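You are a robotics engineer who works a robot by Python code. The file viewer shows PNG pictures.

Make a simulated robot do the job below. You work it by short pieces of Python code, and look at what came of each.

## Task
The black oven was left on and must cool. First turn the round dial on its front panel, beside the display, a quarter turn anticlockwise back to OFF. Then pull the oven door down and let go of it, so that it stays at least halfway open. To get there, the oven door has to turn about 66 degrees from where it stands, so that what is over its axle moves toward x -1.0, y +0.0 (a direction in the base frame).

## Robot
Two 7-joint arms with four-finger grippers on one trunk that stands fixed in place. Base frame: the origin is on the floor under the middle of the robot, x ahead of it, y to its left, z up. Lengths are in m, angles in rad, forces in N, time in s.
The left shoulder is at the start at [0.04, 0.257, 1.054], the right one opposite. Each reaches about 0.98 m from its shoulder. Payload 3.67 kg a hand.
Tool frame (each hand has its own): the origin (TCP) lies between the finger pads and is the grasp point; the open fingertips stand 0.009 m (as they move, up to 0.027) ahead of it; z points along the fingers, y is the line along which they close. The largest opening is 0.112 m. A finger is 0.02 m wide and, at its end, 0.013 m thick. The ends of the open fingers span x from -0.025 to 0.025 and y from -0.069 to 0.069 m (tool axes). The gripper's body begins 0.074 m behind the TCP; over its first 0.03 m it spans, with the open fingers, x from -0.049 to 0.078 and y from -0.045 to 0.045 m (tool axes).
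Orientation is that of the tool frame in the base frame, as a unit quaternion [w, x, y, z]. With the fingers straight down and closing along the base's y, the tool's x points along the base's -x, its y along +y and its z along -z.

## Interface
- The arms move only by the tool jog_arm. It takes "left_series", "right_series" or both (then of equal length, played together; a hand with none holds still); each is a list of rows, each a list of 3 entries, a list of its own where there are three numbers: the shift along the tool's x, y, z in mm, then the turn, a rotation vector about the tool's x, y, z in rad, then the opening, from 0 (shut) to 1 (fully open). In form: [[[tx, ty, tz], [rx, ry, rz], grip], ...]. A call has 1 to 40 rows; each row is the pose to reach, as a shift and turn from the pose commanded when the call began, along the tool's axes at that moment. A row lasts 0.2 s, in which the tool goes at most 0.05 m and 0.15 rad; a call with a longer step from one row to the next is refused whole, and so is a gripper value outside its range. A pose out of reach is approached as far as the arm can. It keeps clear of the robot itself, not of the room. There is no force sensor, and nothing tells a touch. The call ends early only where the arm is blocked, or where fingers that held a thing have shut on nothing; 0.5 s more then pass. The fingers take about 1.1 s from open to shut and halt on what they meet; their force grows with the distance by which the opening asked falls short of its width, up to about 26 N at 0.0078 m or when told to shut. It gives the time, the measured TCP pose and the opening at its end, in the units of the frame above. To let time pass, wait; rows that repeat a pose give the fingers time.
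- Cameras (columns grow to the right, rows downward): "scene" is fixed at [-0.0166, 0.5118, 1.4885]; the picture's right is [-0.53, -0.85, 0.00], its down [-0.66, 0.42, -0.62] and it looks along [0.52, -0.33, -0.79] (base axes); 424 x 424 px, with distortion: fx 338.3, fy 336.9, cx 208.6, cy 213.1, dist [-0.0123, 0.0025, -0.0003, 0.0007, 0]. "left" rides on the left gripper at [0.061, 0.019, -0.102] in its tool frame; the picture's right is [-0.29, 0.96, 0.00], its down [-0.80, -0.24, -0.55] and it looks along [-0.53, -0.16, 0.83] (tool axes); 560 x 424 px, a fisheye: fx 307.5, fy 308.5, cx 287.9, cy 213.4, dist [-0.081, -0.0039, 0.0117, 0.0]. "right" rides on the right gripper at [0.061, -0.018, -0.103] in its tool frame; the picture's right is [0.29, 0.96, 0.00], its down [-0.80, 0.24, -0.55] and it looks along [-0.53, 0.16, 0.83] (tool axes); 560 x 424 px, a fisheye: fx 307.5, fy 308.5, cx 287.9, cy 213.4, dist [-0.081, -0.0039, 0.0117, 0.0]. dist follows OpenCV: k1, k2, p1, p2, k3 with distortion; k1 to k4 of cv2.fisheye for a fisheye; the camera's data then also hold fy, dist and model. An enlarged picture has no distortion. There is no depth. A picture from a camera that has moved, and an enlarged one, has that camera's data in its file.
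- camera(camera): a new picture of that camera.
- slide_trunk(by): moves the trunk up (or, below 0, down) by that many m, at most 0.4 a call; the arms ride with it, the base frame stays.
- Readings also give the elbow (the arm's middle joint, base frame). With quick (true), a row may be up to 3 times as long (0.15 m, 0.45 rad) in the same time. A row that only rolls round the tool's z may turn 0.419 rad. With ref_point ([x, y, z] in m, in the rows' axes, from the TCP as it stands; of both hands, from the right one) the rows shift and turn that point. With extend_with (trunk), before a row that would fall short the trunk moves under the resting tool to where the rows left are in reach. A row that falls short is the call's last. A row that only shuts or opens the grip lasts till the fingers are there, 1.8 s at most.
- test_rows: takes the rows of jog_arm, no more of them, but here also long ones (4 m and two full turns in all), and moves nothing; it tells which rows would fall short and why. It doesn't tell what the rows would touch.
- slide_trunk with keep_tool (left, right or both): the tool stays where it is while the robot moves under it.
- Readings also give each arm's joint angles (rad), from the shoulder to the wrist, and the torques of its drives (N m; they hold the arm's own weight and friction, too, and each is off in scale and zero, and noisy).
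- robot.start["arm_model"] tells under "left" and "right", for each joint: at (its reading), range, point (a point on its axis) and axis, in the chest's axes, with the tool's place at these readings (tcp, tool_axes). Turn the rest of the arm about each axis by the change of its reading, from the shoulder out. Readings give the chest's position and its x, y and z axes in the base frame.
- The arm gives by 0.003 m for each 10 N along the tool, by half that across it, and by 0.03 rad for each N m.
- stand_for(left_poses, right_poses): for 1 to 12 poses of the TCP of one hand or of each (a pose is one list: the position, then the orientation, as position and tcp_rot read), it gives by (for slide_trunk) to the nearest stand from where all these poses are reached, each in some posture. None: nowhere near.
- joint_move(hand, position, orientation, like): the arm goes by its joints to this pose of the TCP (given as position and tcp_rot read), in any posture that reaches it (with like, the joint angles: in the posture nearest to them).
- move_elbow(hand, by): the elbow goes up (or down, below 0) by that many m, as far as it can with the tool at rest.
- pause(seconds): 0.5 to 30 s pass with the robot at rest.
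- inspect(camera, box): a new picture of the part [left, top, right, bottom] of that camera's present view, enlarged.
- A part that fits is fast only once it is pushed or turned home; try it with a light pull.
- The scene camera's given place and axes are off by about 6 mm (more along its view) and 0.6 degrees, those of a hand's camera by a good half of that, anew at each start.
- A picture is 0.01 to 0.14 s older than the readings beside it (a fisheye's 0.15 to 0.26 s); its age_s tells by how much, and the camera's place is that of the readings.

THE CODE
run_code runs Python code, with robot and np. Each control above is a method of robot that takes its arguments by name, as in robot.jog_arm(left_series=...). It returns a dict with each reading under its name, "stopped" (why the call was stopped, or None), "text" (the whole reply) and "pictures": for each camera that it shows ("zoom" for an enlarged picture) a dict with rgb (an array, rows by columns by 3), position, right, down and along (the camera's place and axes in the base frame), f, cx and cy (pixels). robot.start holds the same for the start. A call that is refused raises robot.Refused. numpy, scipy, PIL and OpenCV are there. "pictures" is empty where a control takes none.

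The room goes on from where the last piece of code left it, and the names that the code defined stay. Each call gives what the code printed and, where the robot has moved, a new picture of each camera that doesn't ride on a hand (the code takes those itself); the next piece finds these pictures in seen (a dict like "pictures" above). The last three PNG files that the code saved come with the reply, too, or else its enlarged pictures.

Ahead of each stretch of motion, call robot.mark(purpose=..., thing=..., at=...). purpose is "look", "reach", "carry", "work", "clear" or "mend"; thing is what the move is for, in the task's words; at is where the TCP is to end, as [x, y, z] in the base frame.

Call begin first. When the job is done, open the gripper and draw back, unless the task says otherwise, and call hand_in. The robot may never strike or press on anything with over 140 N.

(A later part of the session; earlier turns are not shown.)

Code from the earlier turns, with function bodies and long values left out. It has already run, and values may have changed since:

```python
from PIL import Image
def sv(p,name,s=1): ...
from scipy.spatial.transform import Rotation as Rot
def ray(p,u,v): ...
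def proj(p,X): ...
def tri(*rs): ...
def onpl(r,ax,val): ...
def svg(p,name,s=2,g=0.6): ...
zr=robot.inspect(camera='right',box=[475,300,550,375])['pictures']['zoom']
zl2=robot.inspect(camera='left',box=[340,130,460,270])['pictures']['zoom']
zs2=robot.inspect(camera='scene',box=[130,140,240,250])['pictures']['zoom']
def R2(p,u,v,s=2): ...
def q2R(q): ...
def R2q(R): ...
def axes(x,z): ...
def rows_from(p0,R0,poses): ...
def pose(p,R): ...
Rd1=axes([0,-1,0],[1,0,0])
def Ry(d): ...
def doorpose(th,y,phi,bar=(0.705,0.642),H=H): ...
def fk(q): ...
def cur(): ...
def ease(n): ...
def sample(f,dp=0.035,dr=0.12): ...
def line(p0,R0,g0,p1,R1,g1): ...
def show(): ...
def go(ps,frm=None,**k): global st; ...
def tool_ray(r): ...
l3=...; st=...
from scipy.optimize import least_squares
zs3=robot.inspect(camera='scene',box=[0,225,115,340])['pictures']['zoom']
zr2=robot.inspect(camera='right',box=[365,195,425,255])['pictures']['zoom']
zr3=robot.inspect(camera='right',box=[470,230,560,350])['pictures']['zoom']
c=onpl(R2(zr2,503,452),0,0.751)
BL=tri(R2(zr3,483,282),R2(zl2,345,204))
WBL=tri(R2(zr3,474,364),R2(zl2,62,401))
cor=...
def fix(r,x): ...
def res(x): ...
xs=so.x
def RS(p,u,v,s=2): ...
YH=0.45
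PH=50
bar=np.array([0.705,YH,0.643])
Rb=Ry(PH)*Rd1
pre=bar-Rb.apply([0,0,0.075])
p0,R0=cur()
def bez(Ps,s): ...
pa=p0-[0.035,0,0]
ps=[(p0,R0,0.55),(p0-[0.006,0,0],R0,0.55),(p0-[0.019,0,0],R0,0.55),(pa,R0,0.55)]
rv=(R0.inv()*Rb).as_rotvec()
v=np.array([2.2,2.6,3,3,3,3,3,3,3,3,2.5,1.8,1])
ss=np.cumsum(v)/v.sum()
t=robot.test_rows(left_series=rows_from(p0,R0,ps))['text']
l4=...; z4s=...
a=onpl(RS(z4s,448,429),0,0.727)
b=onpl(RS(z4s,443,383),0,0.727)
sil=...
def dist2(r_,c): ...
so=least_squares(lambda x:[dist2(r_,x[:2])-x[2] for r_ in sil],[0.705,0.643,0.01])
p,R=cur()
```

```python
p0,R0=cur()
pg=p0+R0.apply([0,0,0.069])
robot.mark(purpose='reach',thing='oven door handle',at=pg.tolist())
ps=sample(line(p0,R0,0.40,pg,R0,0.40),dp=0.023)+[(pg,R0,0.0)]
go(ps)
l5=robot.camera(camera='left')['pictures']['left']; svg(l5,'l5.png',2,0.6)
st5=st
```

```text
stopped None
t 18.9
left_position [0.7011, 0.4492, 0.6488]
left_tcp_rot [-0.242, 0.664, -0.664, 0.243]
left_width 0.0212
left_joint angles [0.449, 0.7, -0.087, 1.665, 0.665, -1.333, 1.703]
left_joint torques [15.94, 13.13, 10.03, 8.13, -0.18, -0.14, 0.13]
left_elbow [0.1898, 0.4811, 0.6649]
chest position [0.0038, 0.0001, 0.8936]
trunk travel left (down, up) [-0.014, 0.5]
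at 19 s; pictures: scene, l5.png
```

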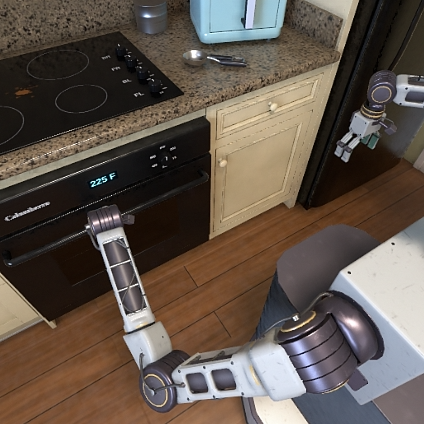

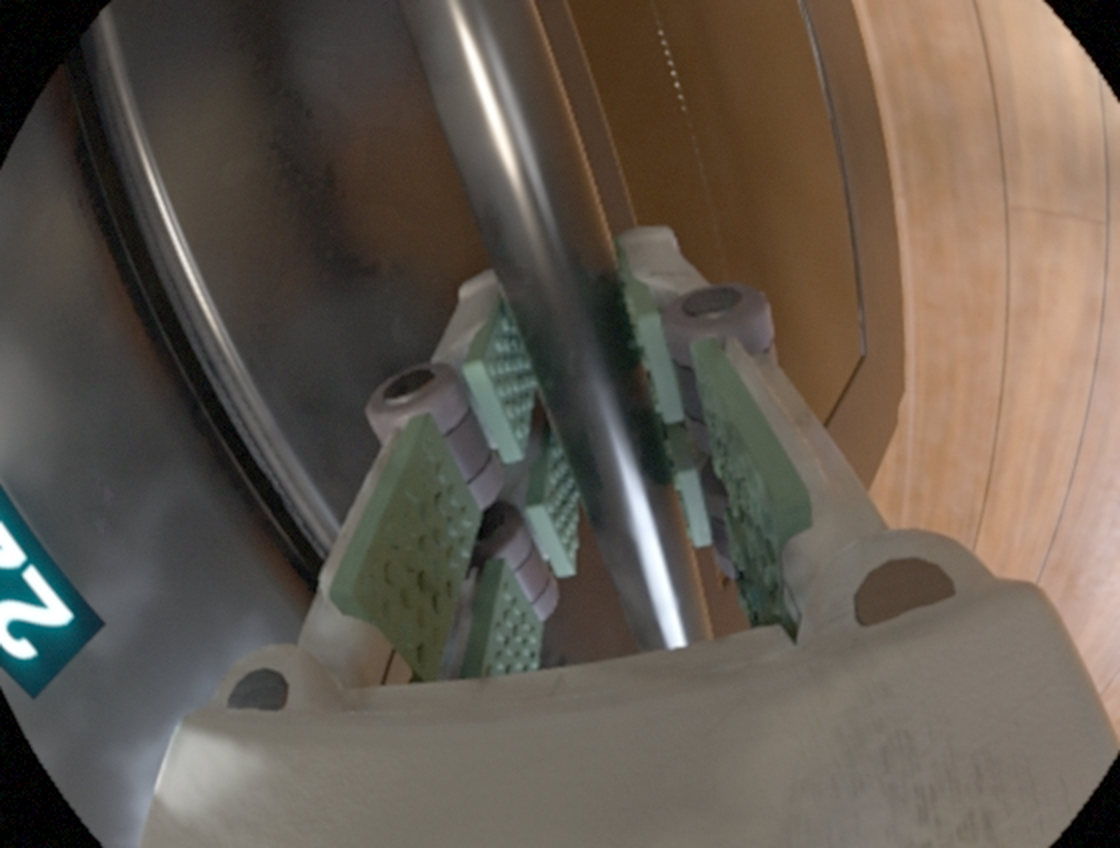

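```python
pG,RG=cur()
off=np.array([0,0,0.006])
bar0=pG+RG.apply(off)
H=np.array([0.758,YH,0.211])
def arc(th,H=H):
    b=H+Ry(-th).apply(bar0-H); R=Ry(-th*(60/70))*RG
    return b-R.apply(off),R,0.0
ps=sample(lambda s:arc(32*s),dp=0.02)
t=robot.test_rows(left_series=rows_from(pG,RG,ps+[arc(a) for a in (40,50,60,70)]))['text'];print(t)
if 'fall short' not in t:
    robot.mark(purpose='work',thing='oven door',at=arc(68)[0].tolist())
    go(ps); print('aim',ps[-1][0],R2q(ps[-1][1]))
    l6=robot.camera(camera='left')['pictures']['left']; svg(l6,'l6.png',2,0.6)
    zr6=robot.inspect(camera='right',box=[365,195,425,255])['pictures']['zoom']; svg(zr6,'zr6.png',2,0.6)
    s6=robot.camera(camera='scene')['pictures']['scene']; svg(s6,'s6.png',2,0.6)
```

```text
every row is in reach
stopped None
t 22.4
left_position [0.4833, 0.4493, 0.549]
left_tcp_rot [0.391, -0.588, 0.589, -0.393]
left_width 0.0212
left_joint angles [-0.651, 0.457, 0.401, 2.204, 0.641, -0.476, 1.524]
left_joint torques [-1.92, 9.02, 10.95, 14.35, 0.34, 1.66, 0.23]
left_elbow [-0.1276, 0.4247, 0.6277]
chest position [0.004, 0.0, 0.8932]
trunk travel left (down, up) [-0.014, 0.5]
aim [0.4779 0.4492 0.5526] [np.float64(-0.39263878748990694), np.float64(0.5876337006799173), np.float64(-0.5878708516205354), np.float64(0.39361056667552463)]
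at 22 s; pictures: scene, l6.png, zr6.png, s6.png
```

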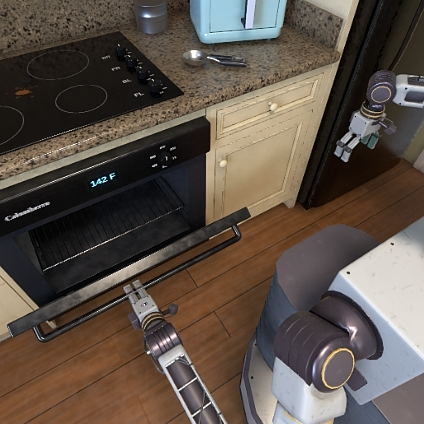

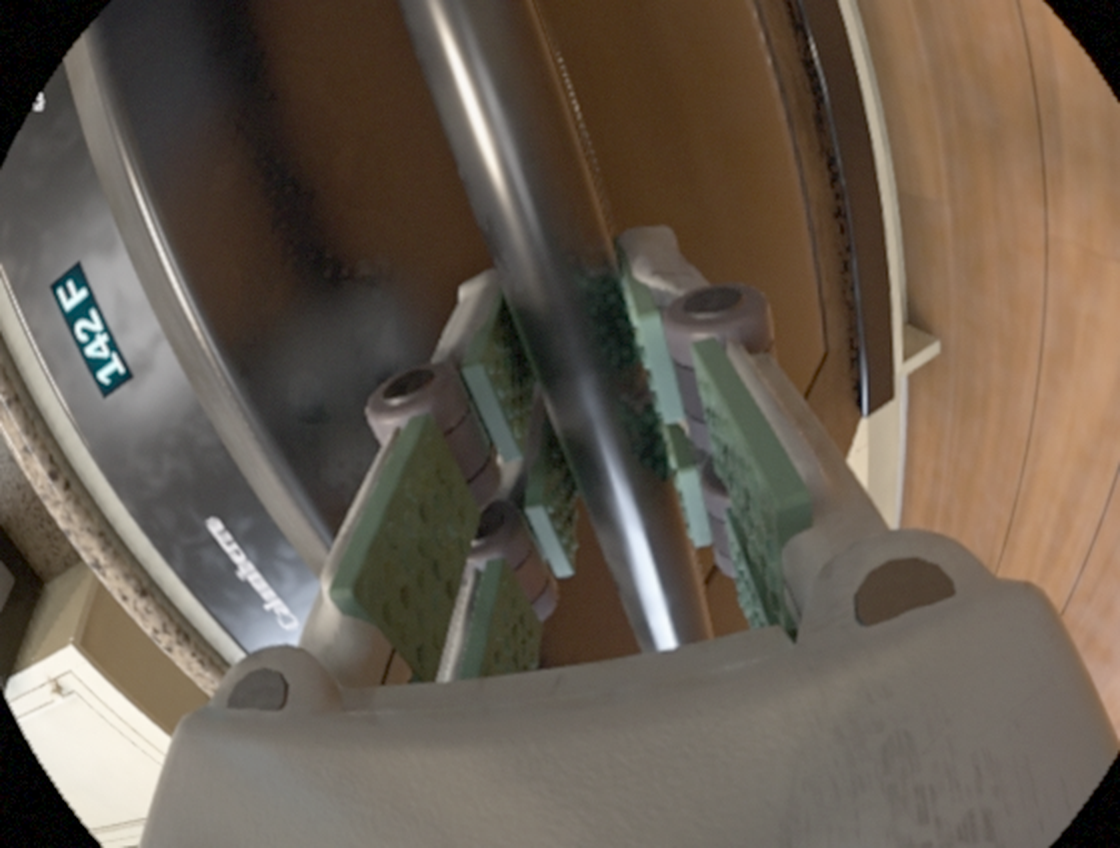

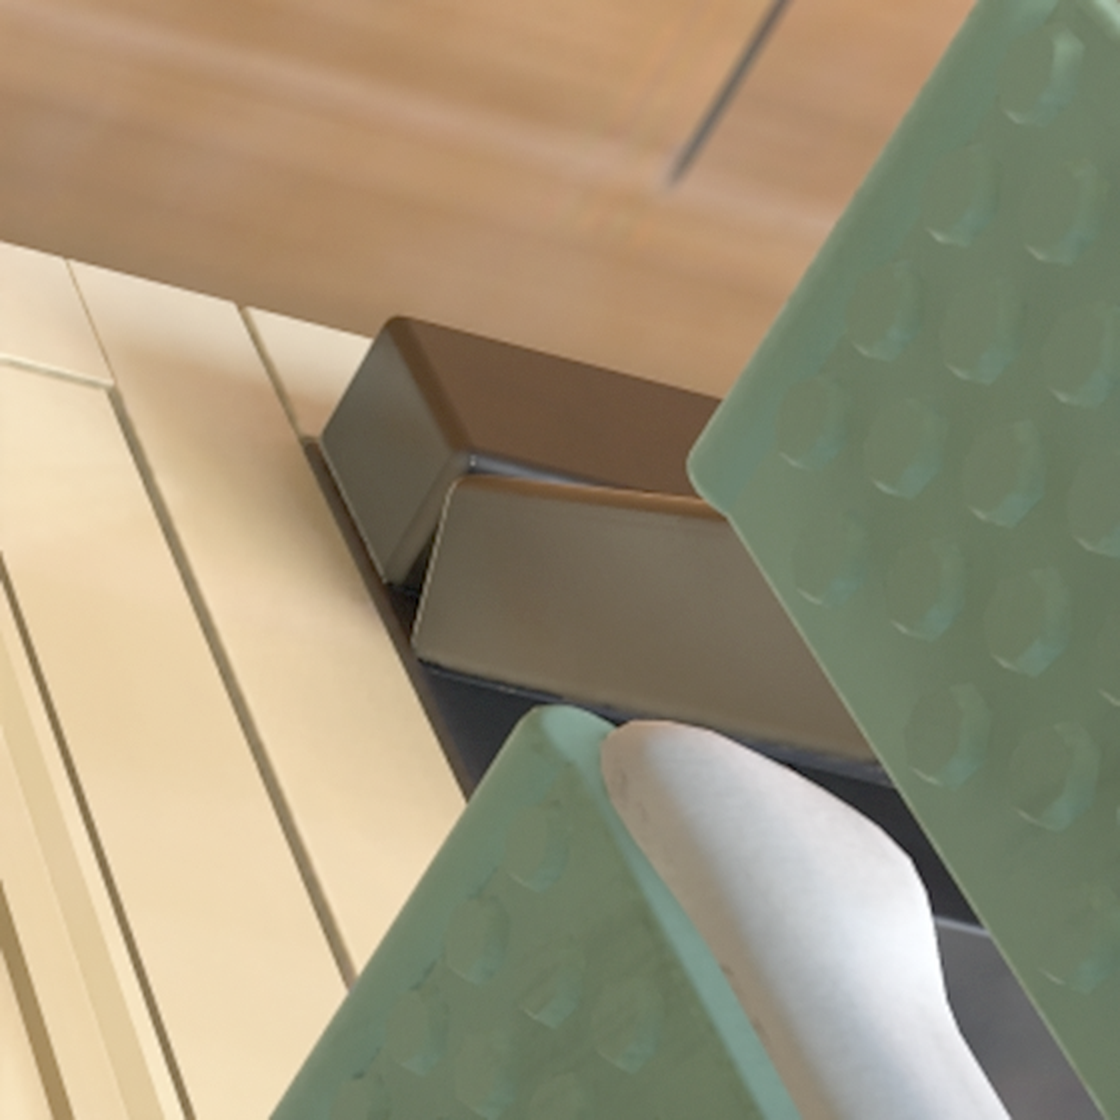

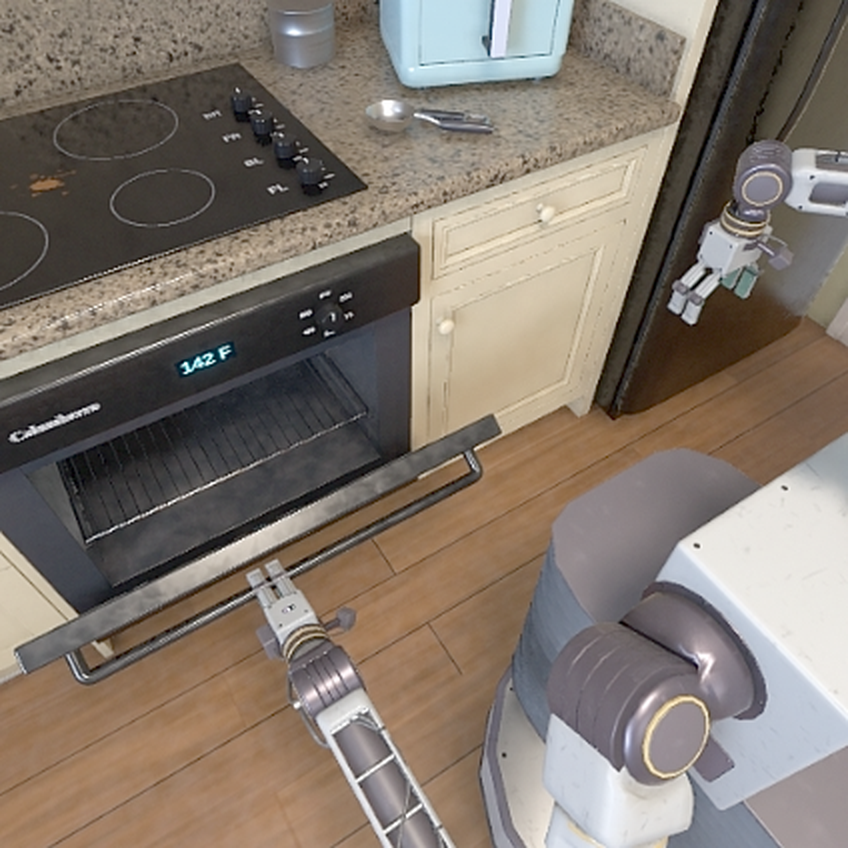

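```python
yy=0.0157
A0=np.array([onpl(R2(zr2,*a),1,yy) for a in [(497,452),(409,597)]])
A1=np.array([onpl(R2(zr6,*a),1,yy) for a in [(456,476),(410,658)]])
sh_=onpl(R2(zr6,321,437),1,yy)-onpl(R2(zr2,323,435),1,yy);A1-=sh_
e=onpl(R2(zr6,870,762),1,yy)-onpl(R2(zr6,420,660),1,yy)
print(A0,A1,sh_,'edge angle',np.degrees(np.arctan2(-e[0],e[2])))
p,R=cur();bar1=p+R.apply(off)
def res(x):
    h=np.array([x[0],0,x[1]])
    return np.concatenate([((h+Ry(-x[2]).apply(a-h))-b)[[0,2]] for a,b in list(zip(A0,A1))+[(bar0,bar1)]])
so=least_squares(res,[0.76,0.22,31]);print(so.x,so.fun)
```

```text
[[0.7523 0.0157 0.2073]
 [0.7881 0.0157 0.2071]] [[0.7633 0.0157 0.1995]
 [0.7939 0.0157 0.2186]] [-0.0018  0.      0.0017] edge angle 31.84186468117918
[ 0.7695  0.222  32.1513] [-0.0006  0.0009 -0.0008  0.0007  0.0014 -0.0016]
at 22 s; pictures: none, as the robot has not moved
```

```python
pc,Rc,_=arc(32)
H2=np.array([0.768,YH,0.221])
ps=sample(lambda s:arc(32+36*s,H2),dp=0.022)
t=robot.test_rows(left_series=rows_from(pc,Rc,ps))['text'];print(t)
if 'fall short' not in t:
    robot.mark(purpose='work',thing='oven door',at=ps[-1][0].tolist())
    go(ps,frm=(pc,Rc)); print('aim',ps[-1][0],np.array(R2q(ps[-1][1])))
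    l7=robot.camera(camera='left')['pictures']['left']; svg(l7,'l7.png',2,0.6)
    r7=robot.camera(camera='right')['pictures']['right']; svg(r7,'r7.png',2,0.6)
    s7=robot.camera(camera='scene')['pictures']['scene']; svg(s7,'s7.png',2,0.6)
```

```text
every row is in reach
stopped None
t 25.8
left_position [0.3502, 0.4485, 0.3236]
left_tcp_rot [0.537, -0.46, 0.46, -0.537]
left_width 0.0212
left_joint angles [-0.578, 0.494, -0.115, 1.288, 0.485, 1.037, 1.611]
left_joint torques [-10.96, 6.25, 0.41, 2.81, -1.31, 0.56, 0.18]
left_elbow [-0.1028, 0.4183, 0.6157]
chest position [0.0023, -0.0007, 0.8932]
trunk travel left (down, up) [-0.014, 0.5]
aim [0.3461 0.4492 0.3202] [-0.5349  0.4617 -0.4622  0.5358]
at 26 s; pictures: scene, l7.png, r7.png, s7.png
```

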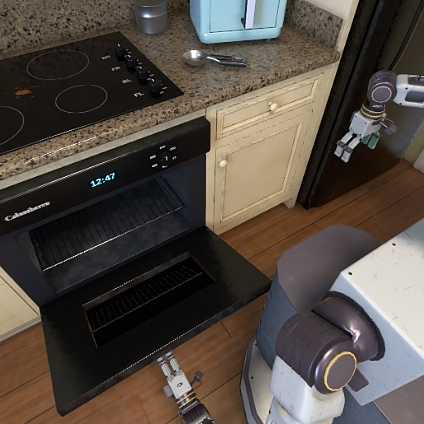

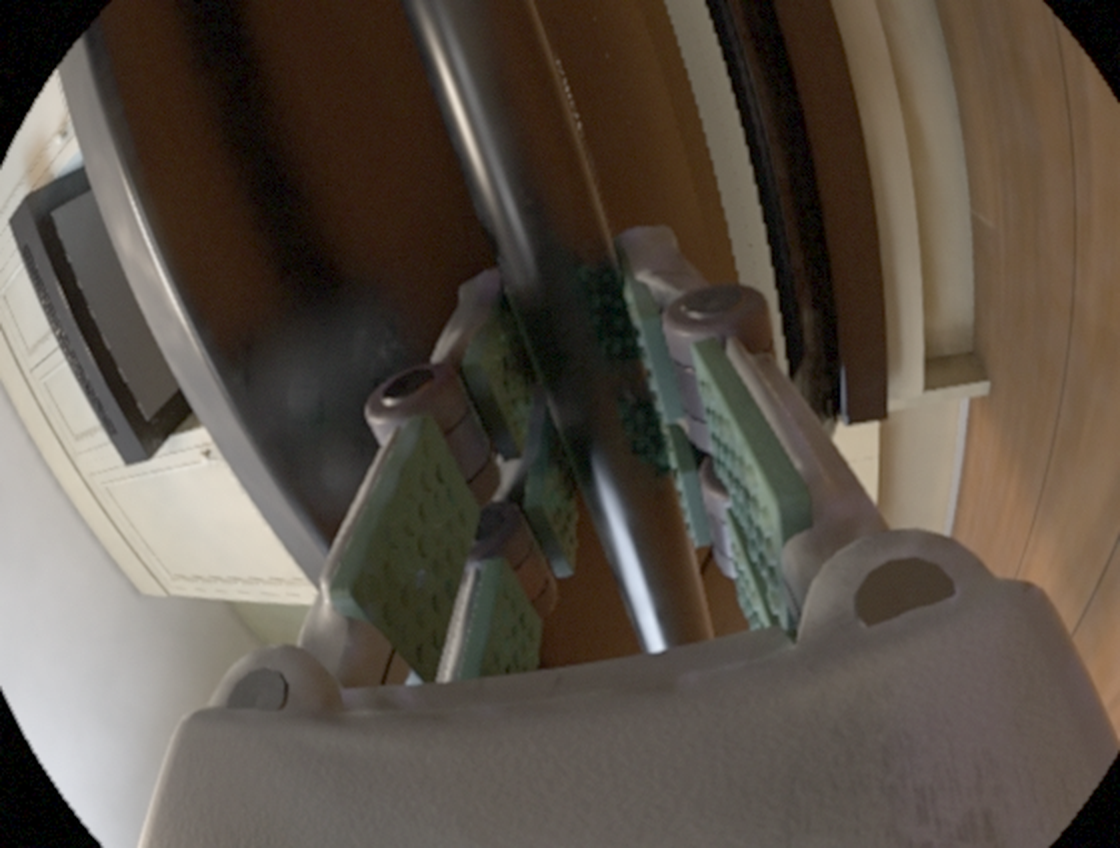

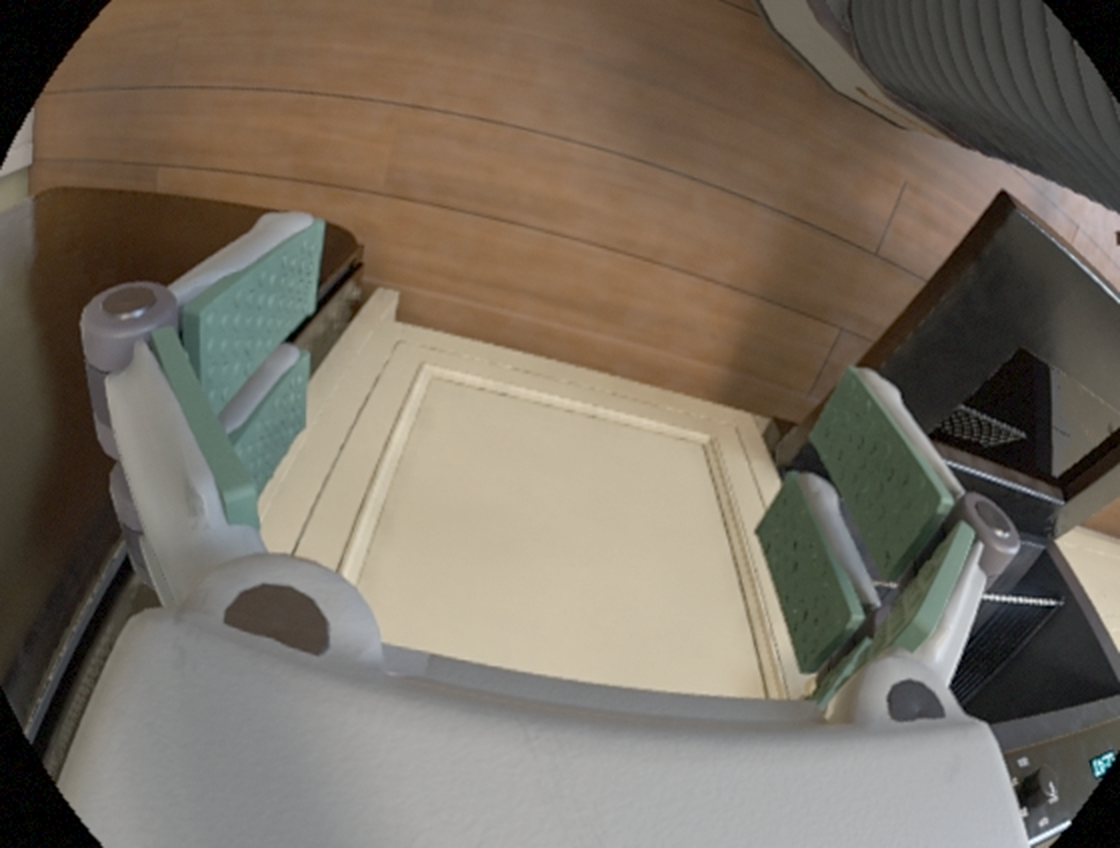

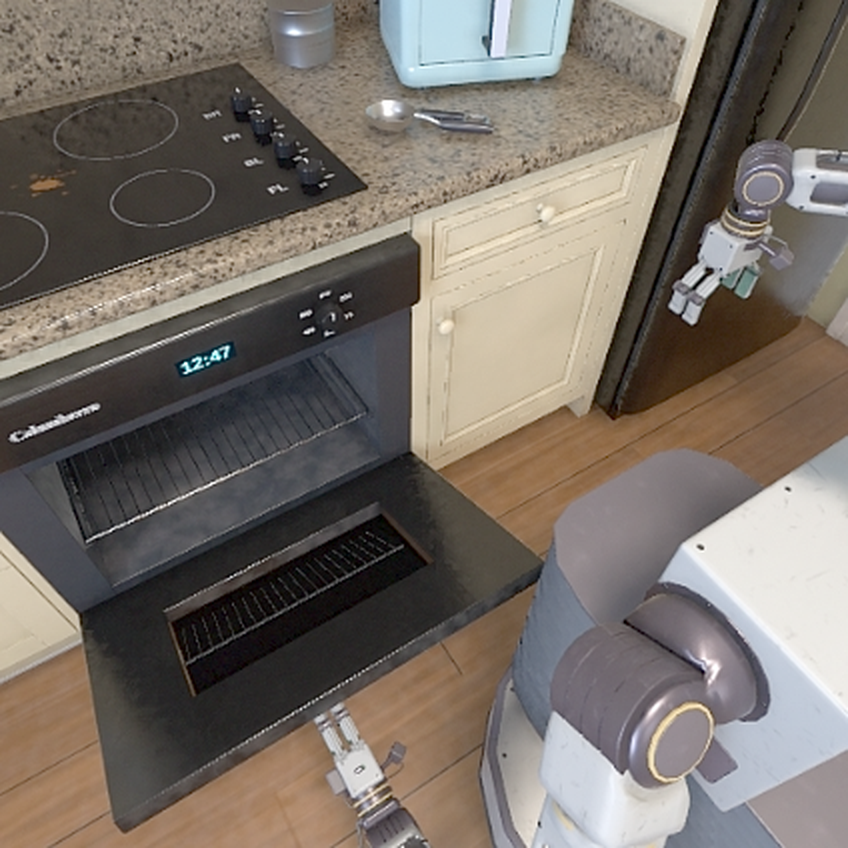

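```python
e=onpl(R2(r7,1016,203),1,yy)-onpl(R2(r7,786,470),1,yy);print('door angle',np.degrees(np.arctan2(-e[0],e[2])),np.linalg.norm(e))
p,R=cur();b=p+R.apply(off)
print('by hand',np.degrees(np.arctan2(-(b-H2)[0],(b-H2)[2])-np.arctan2(-(bar0-H2)[0],(bar0-H2)[2])))
zA=robot.inspect(camera='scene',box=[30,360,94,424])['pictures']['zoom']
pend=p-R.apply([0,0,0.11])+[0,0,0.02]
robot.mark(purpose='clear',thing='oven door',at=pend.tolist())
st=robot.jog_arm(left_series=[[[0,0,0],[0,0,0],0.38]]);show()
l8=robot.camera(camera='left')['pictures']['left']; svg(l8,'l8.png',2,0.6)
zB=robot.inspect(camera='scene',box=[30,360,94,424])['pictures']['zoom']
Image.fromarray(np.hstack([zA['rgb'],zB['rgb']]).astype(np.uint8)).save('ab.png')
```

```text
door angle 69.4913296764216 0.4712671969459056
by hand 67.41995264943615
stopped None
t 27.1
left_position [0.343, 0.4472, 0.3179]
left_tcp_rot [-0.533, 0.465, -0.462, 0.534]
left_width 0.0421
left_joint angles [-0.585, 0.49, -0.119, 1.285, 0.483, 1.037, 1.611]
left_joint torques [-1.14, 10.43, 6.74, 6.85, -0.05, 1.66, 0.07]
left_elbow [-0.1041, 0.4177, 0.6155]
chest position [0.0021, -0.0006, 0.8931]
trunk travel left (down, up) [-0.014, 0.5]
at 27 s; pictures: scene, l8.png, ab.png
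```

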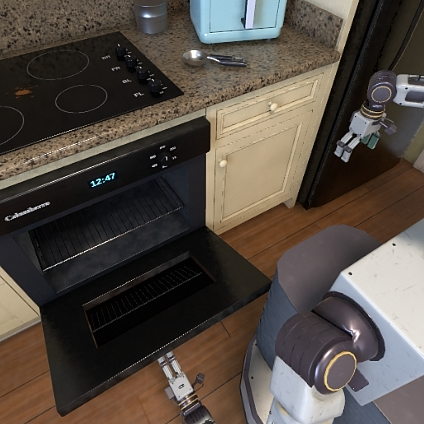

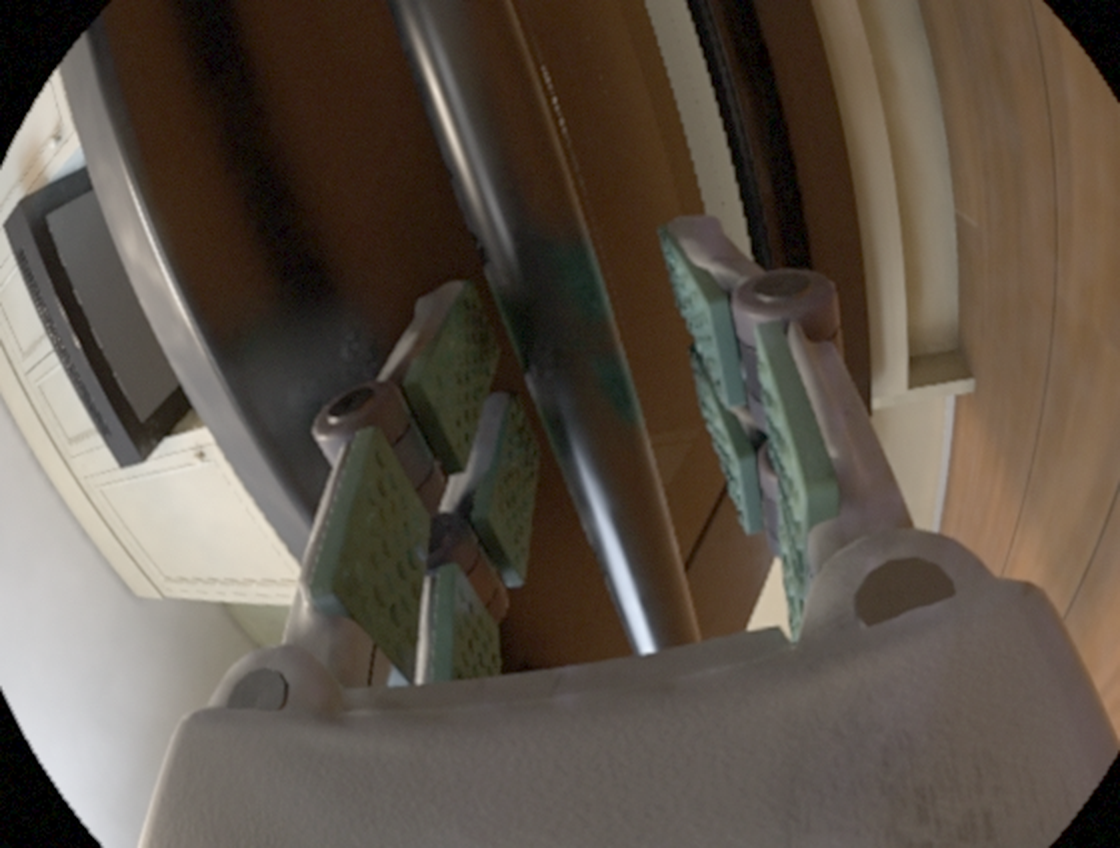

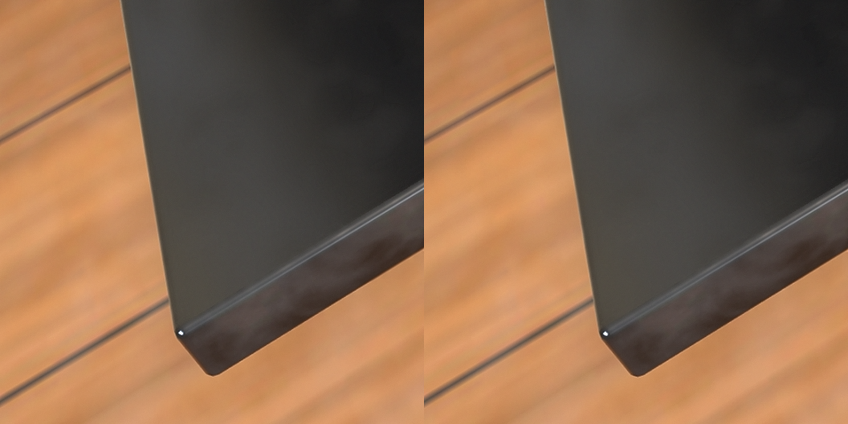

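```python
ss=ease(8)
rows=[[[0,float(-18*s*s),float(-130*s)],[0,0,0],float(0.38+0.62*np.clip((s-0.3)/0.6,0,1))] for s in ss]
t=robot.test_rows(left_series=rows)['text'];print(t)
if 'fall short' not in t:
    p,R=cur()
    robot.mark(purpose='clear',thing='oven door',at=(p+R.apply([0,-0.018,-0.13])).tolist())
    st=robot.jog_arm(left_series=rows);show()
    zC=robot.inspect(camera='scene',box=[30,360,94,424])['pictures']['zoom']
    zD=robot.inspect(camera='scene',box=[80,110,200,230])['pictures']['zoom']
    Image.fromarray(np.hstack([zA['rgb'],zC['rgb'],zD['rgb']]).astype(np.uint8)).save('ac.png')
    s9=robot.camera(camera='scene')['pictures']['scene']; svg(s9,'s9.png',2,0.7)
    l9=robot.camera(camera='left')['pictures']['left']; svg(l9,'l9.png',1.5,0.6)
```

```text
every row is in reach
stopped None
t 29.2
left_position [0.212, 0.4475, 0.3183]
left_tcp_rot [-0.534, 0.464, -0.462, 0.535]
left_width 0.1119
left_joint angles [-0.805, 0.48, -0.101, 1.295, 0.476, 1.244, 1.614]
left_joint torques [-6.41, 8.56, 5.24, 4.62, -0.13, 1.8, 0.06]
left_elbow [-0.1622, 0.4192, 0.6546]
chest position [0.0018, 0.0002, 0.8925]
trunk travel left (down, up) [-0.014, 0.5]
at 29 s; pictures: scene, ac.png, s9.png, l9.png
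```

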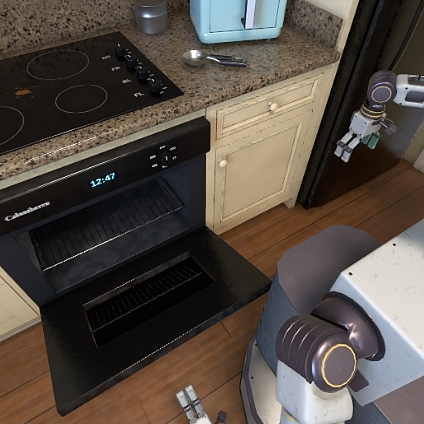

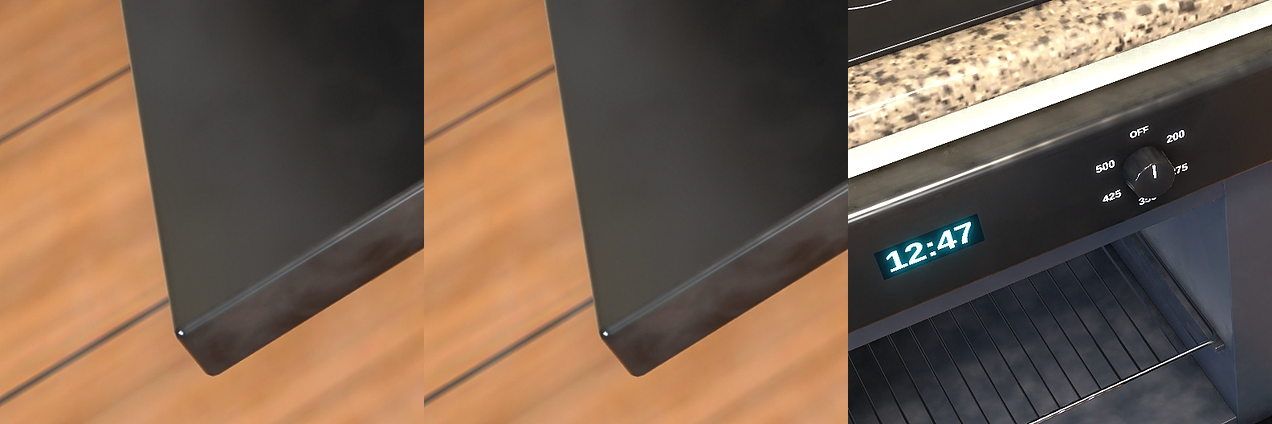

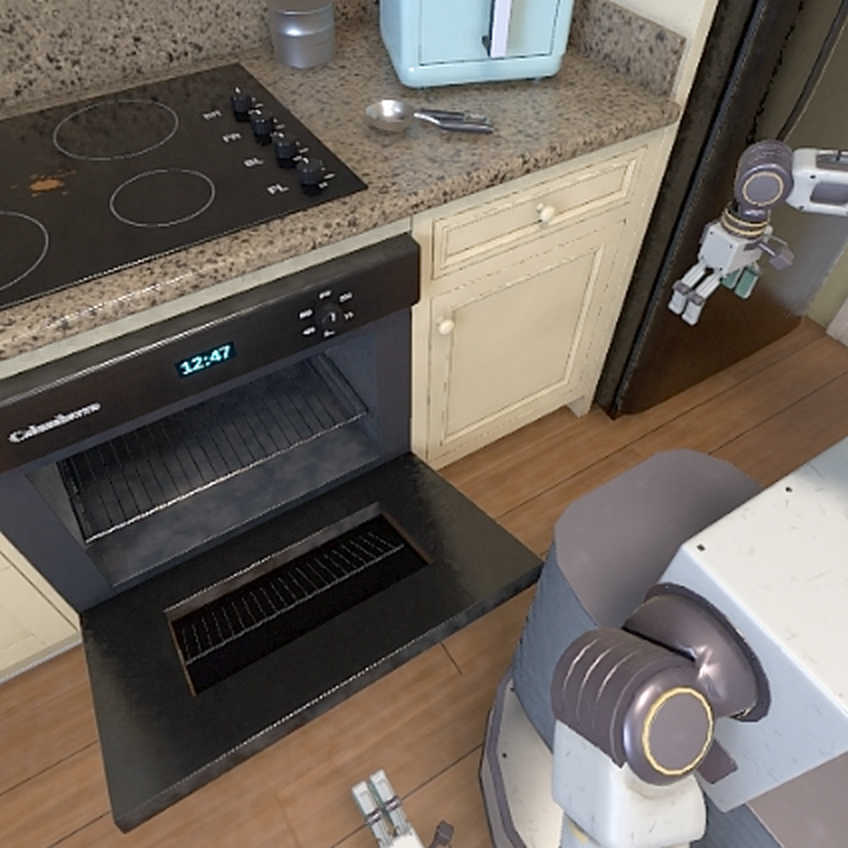

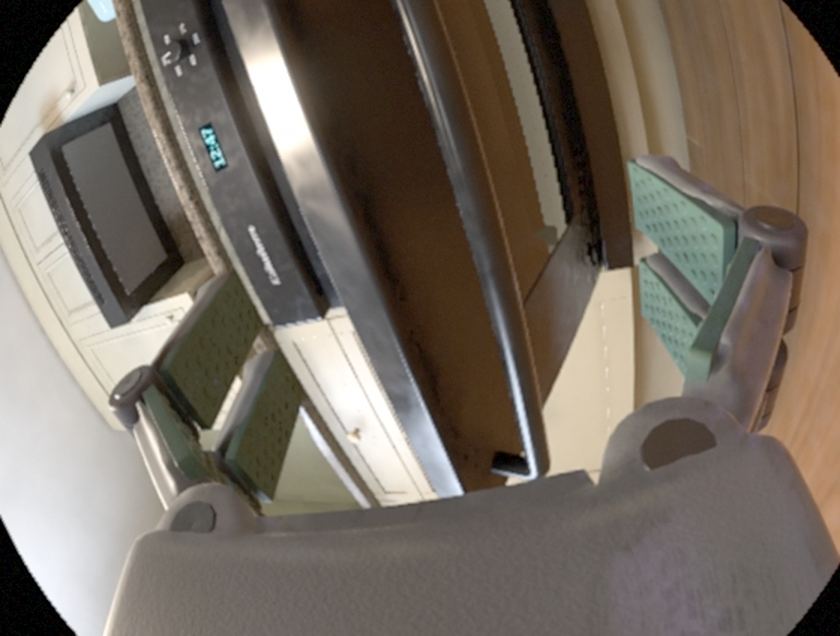

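Request:
hand_in()

```text
Handed in.
```

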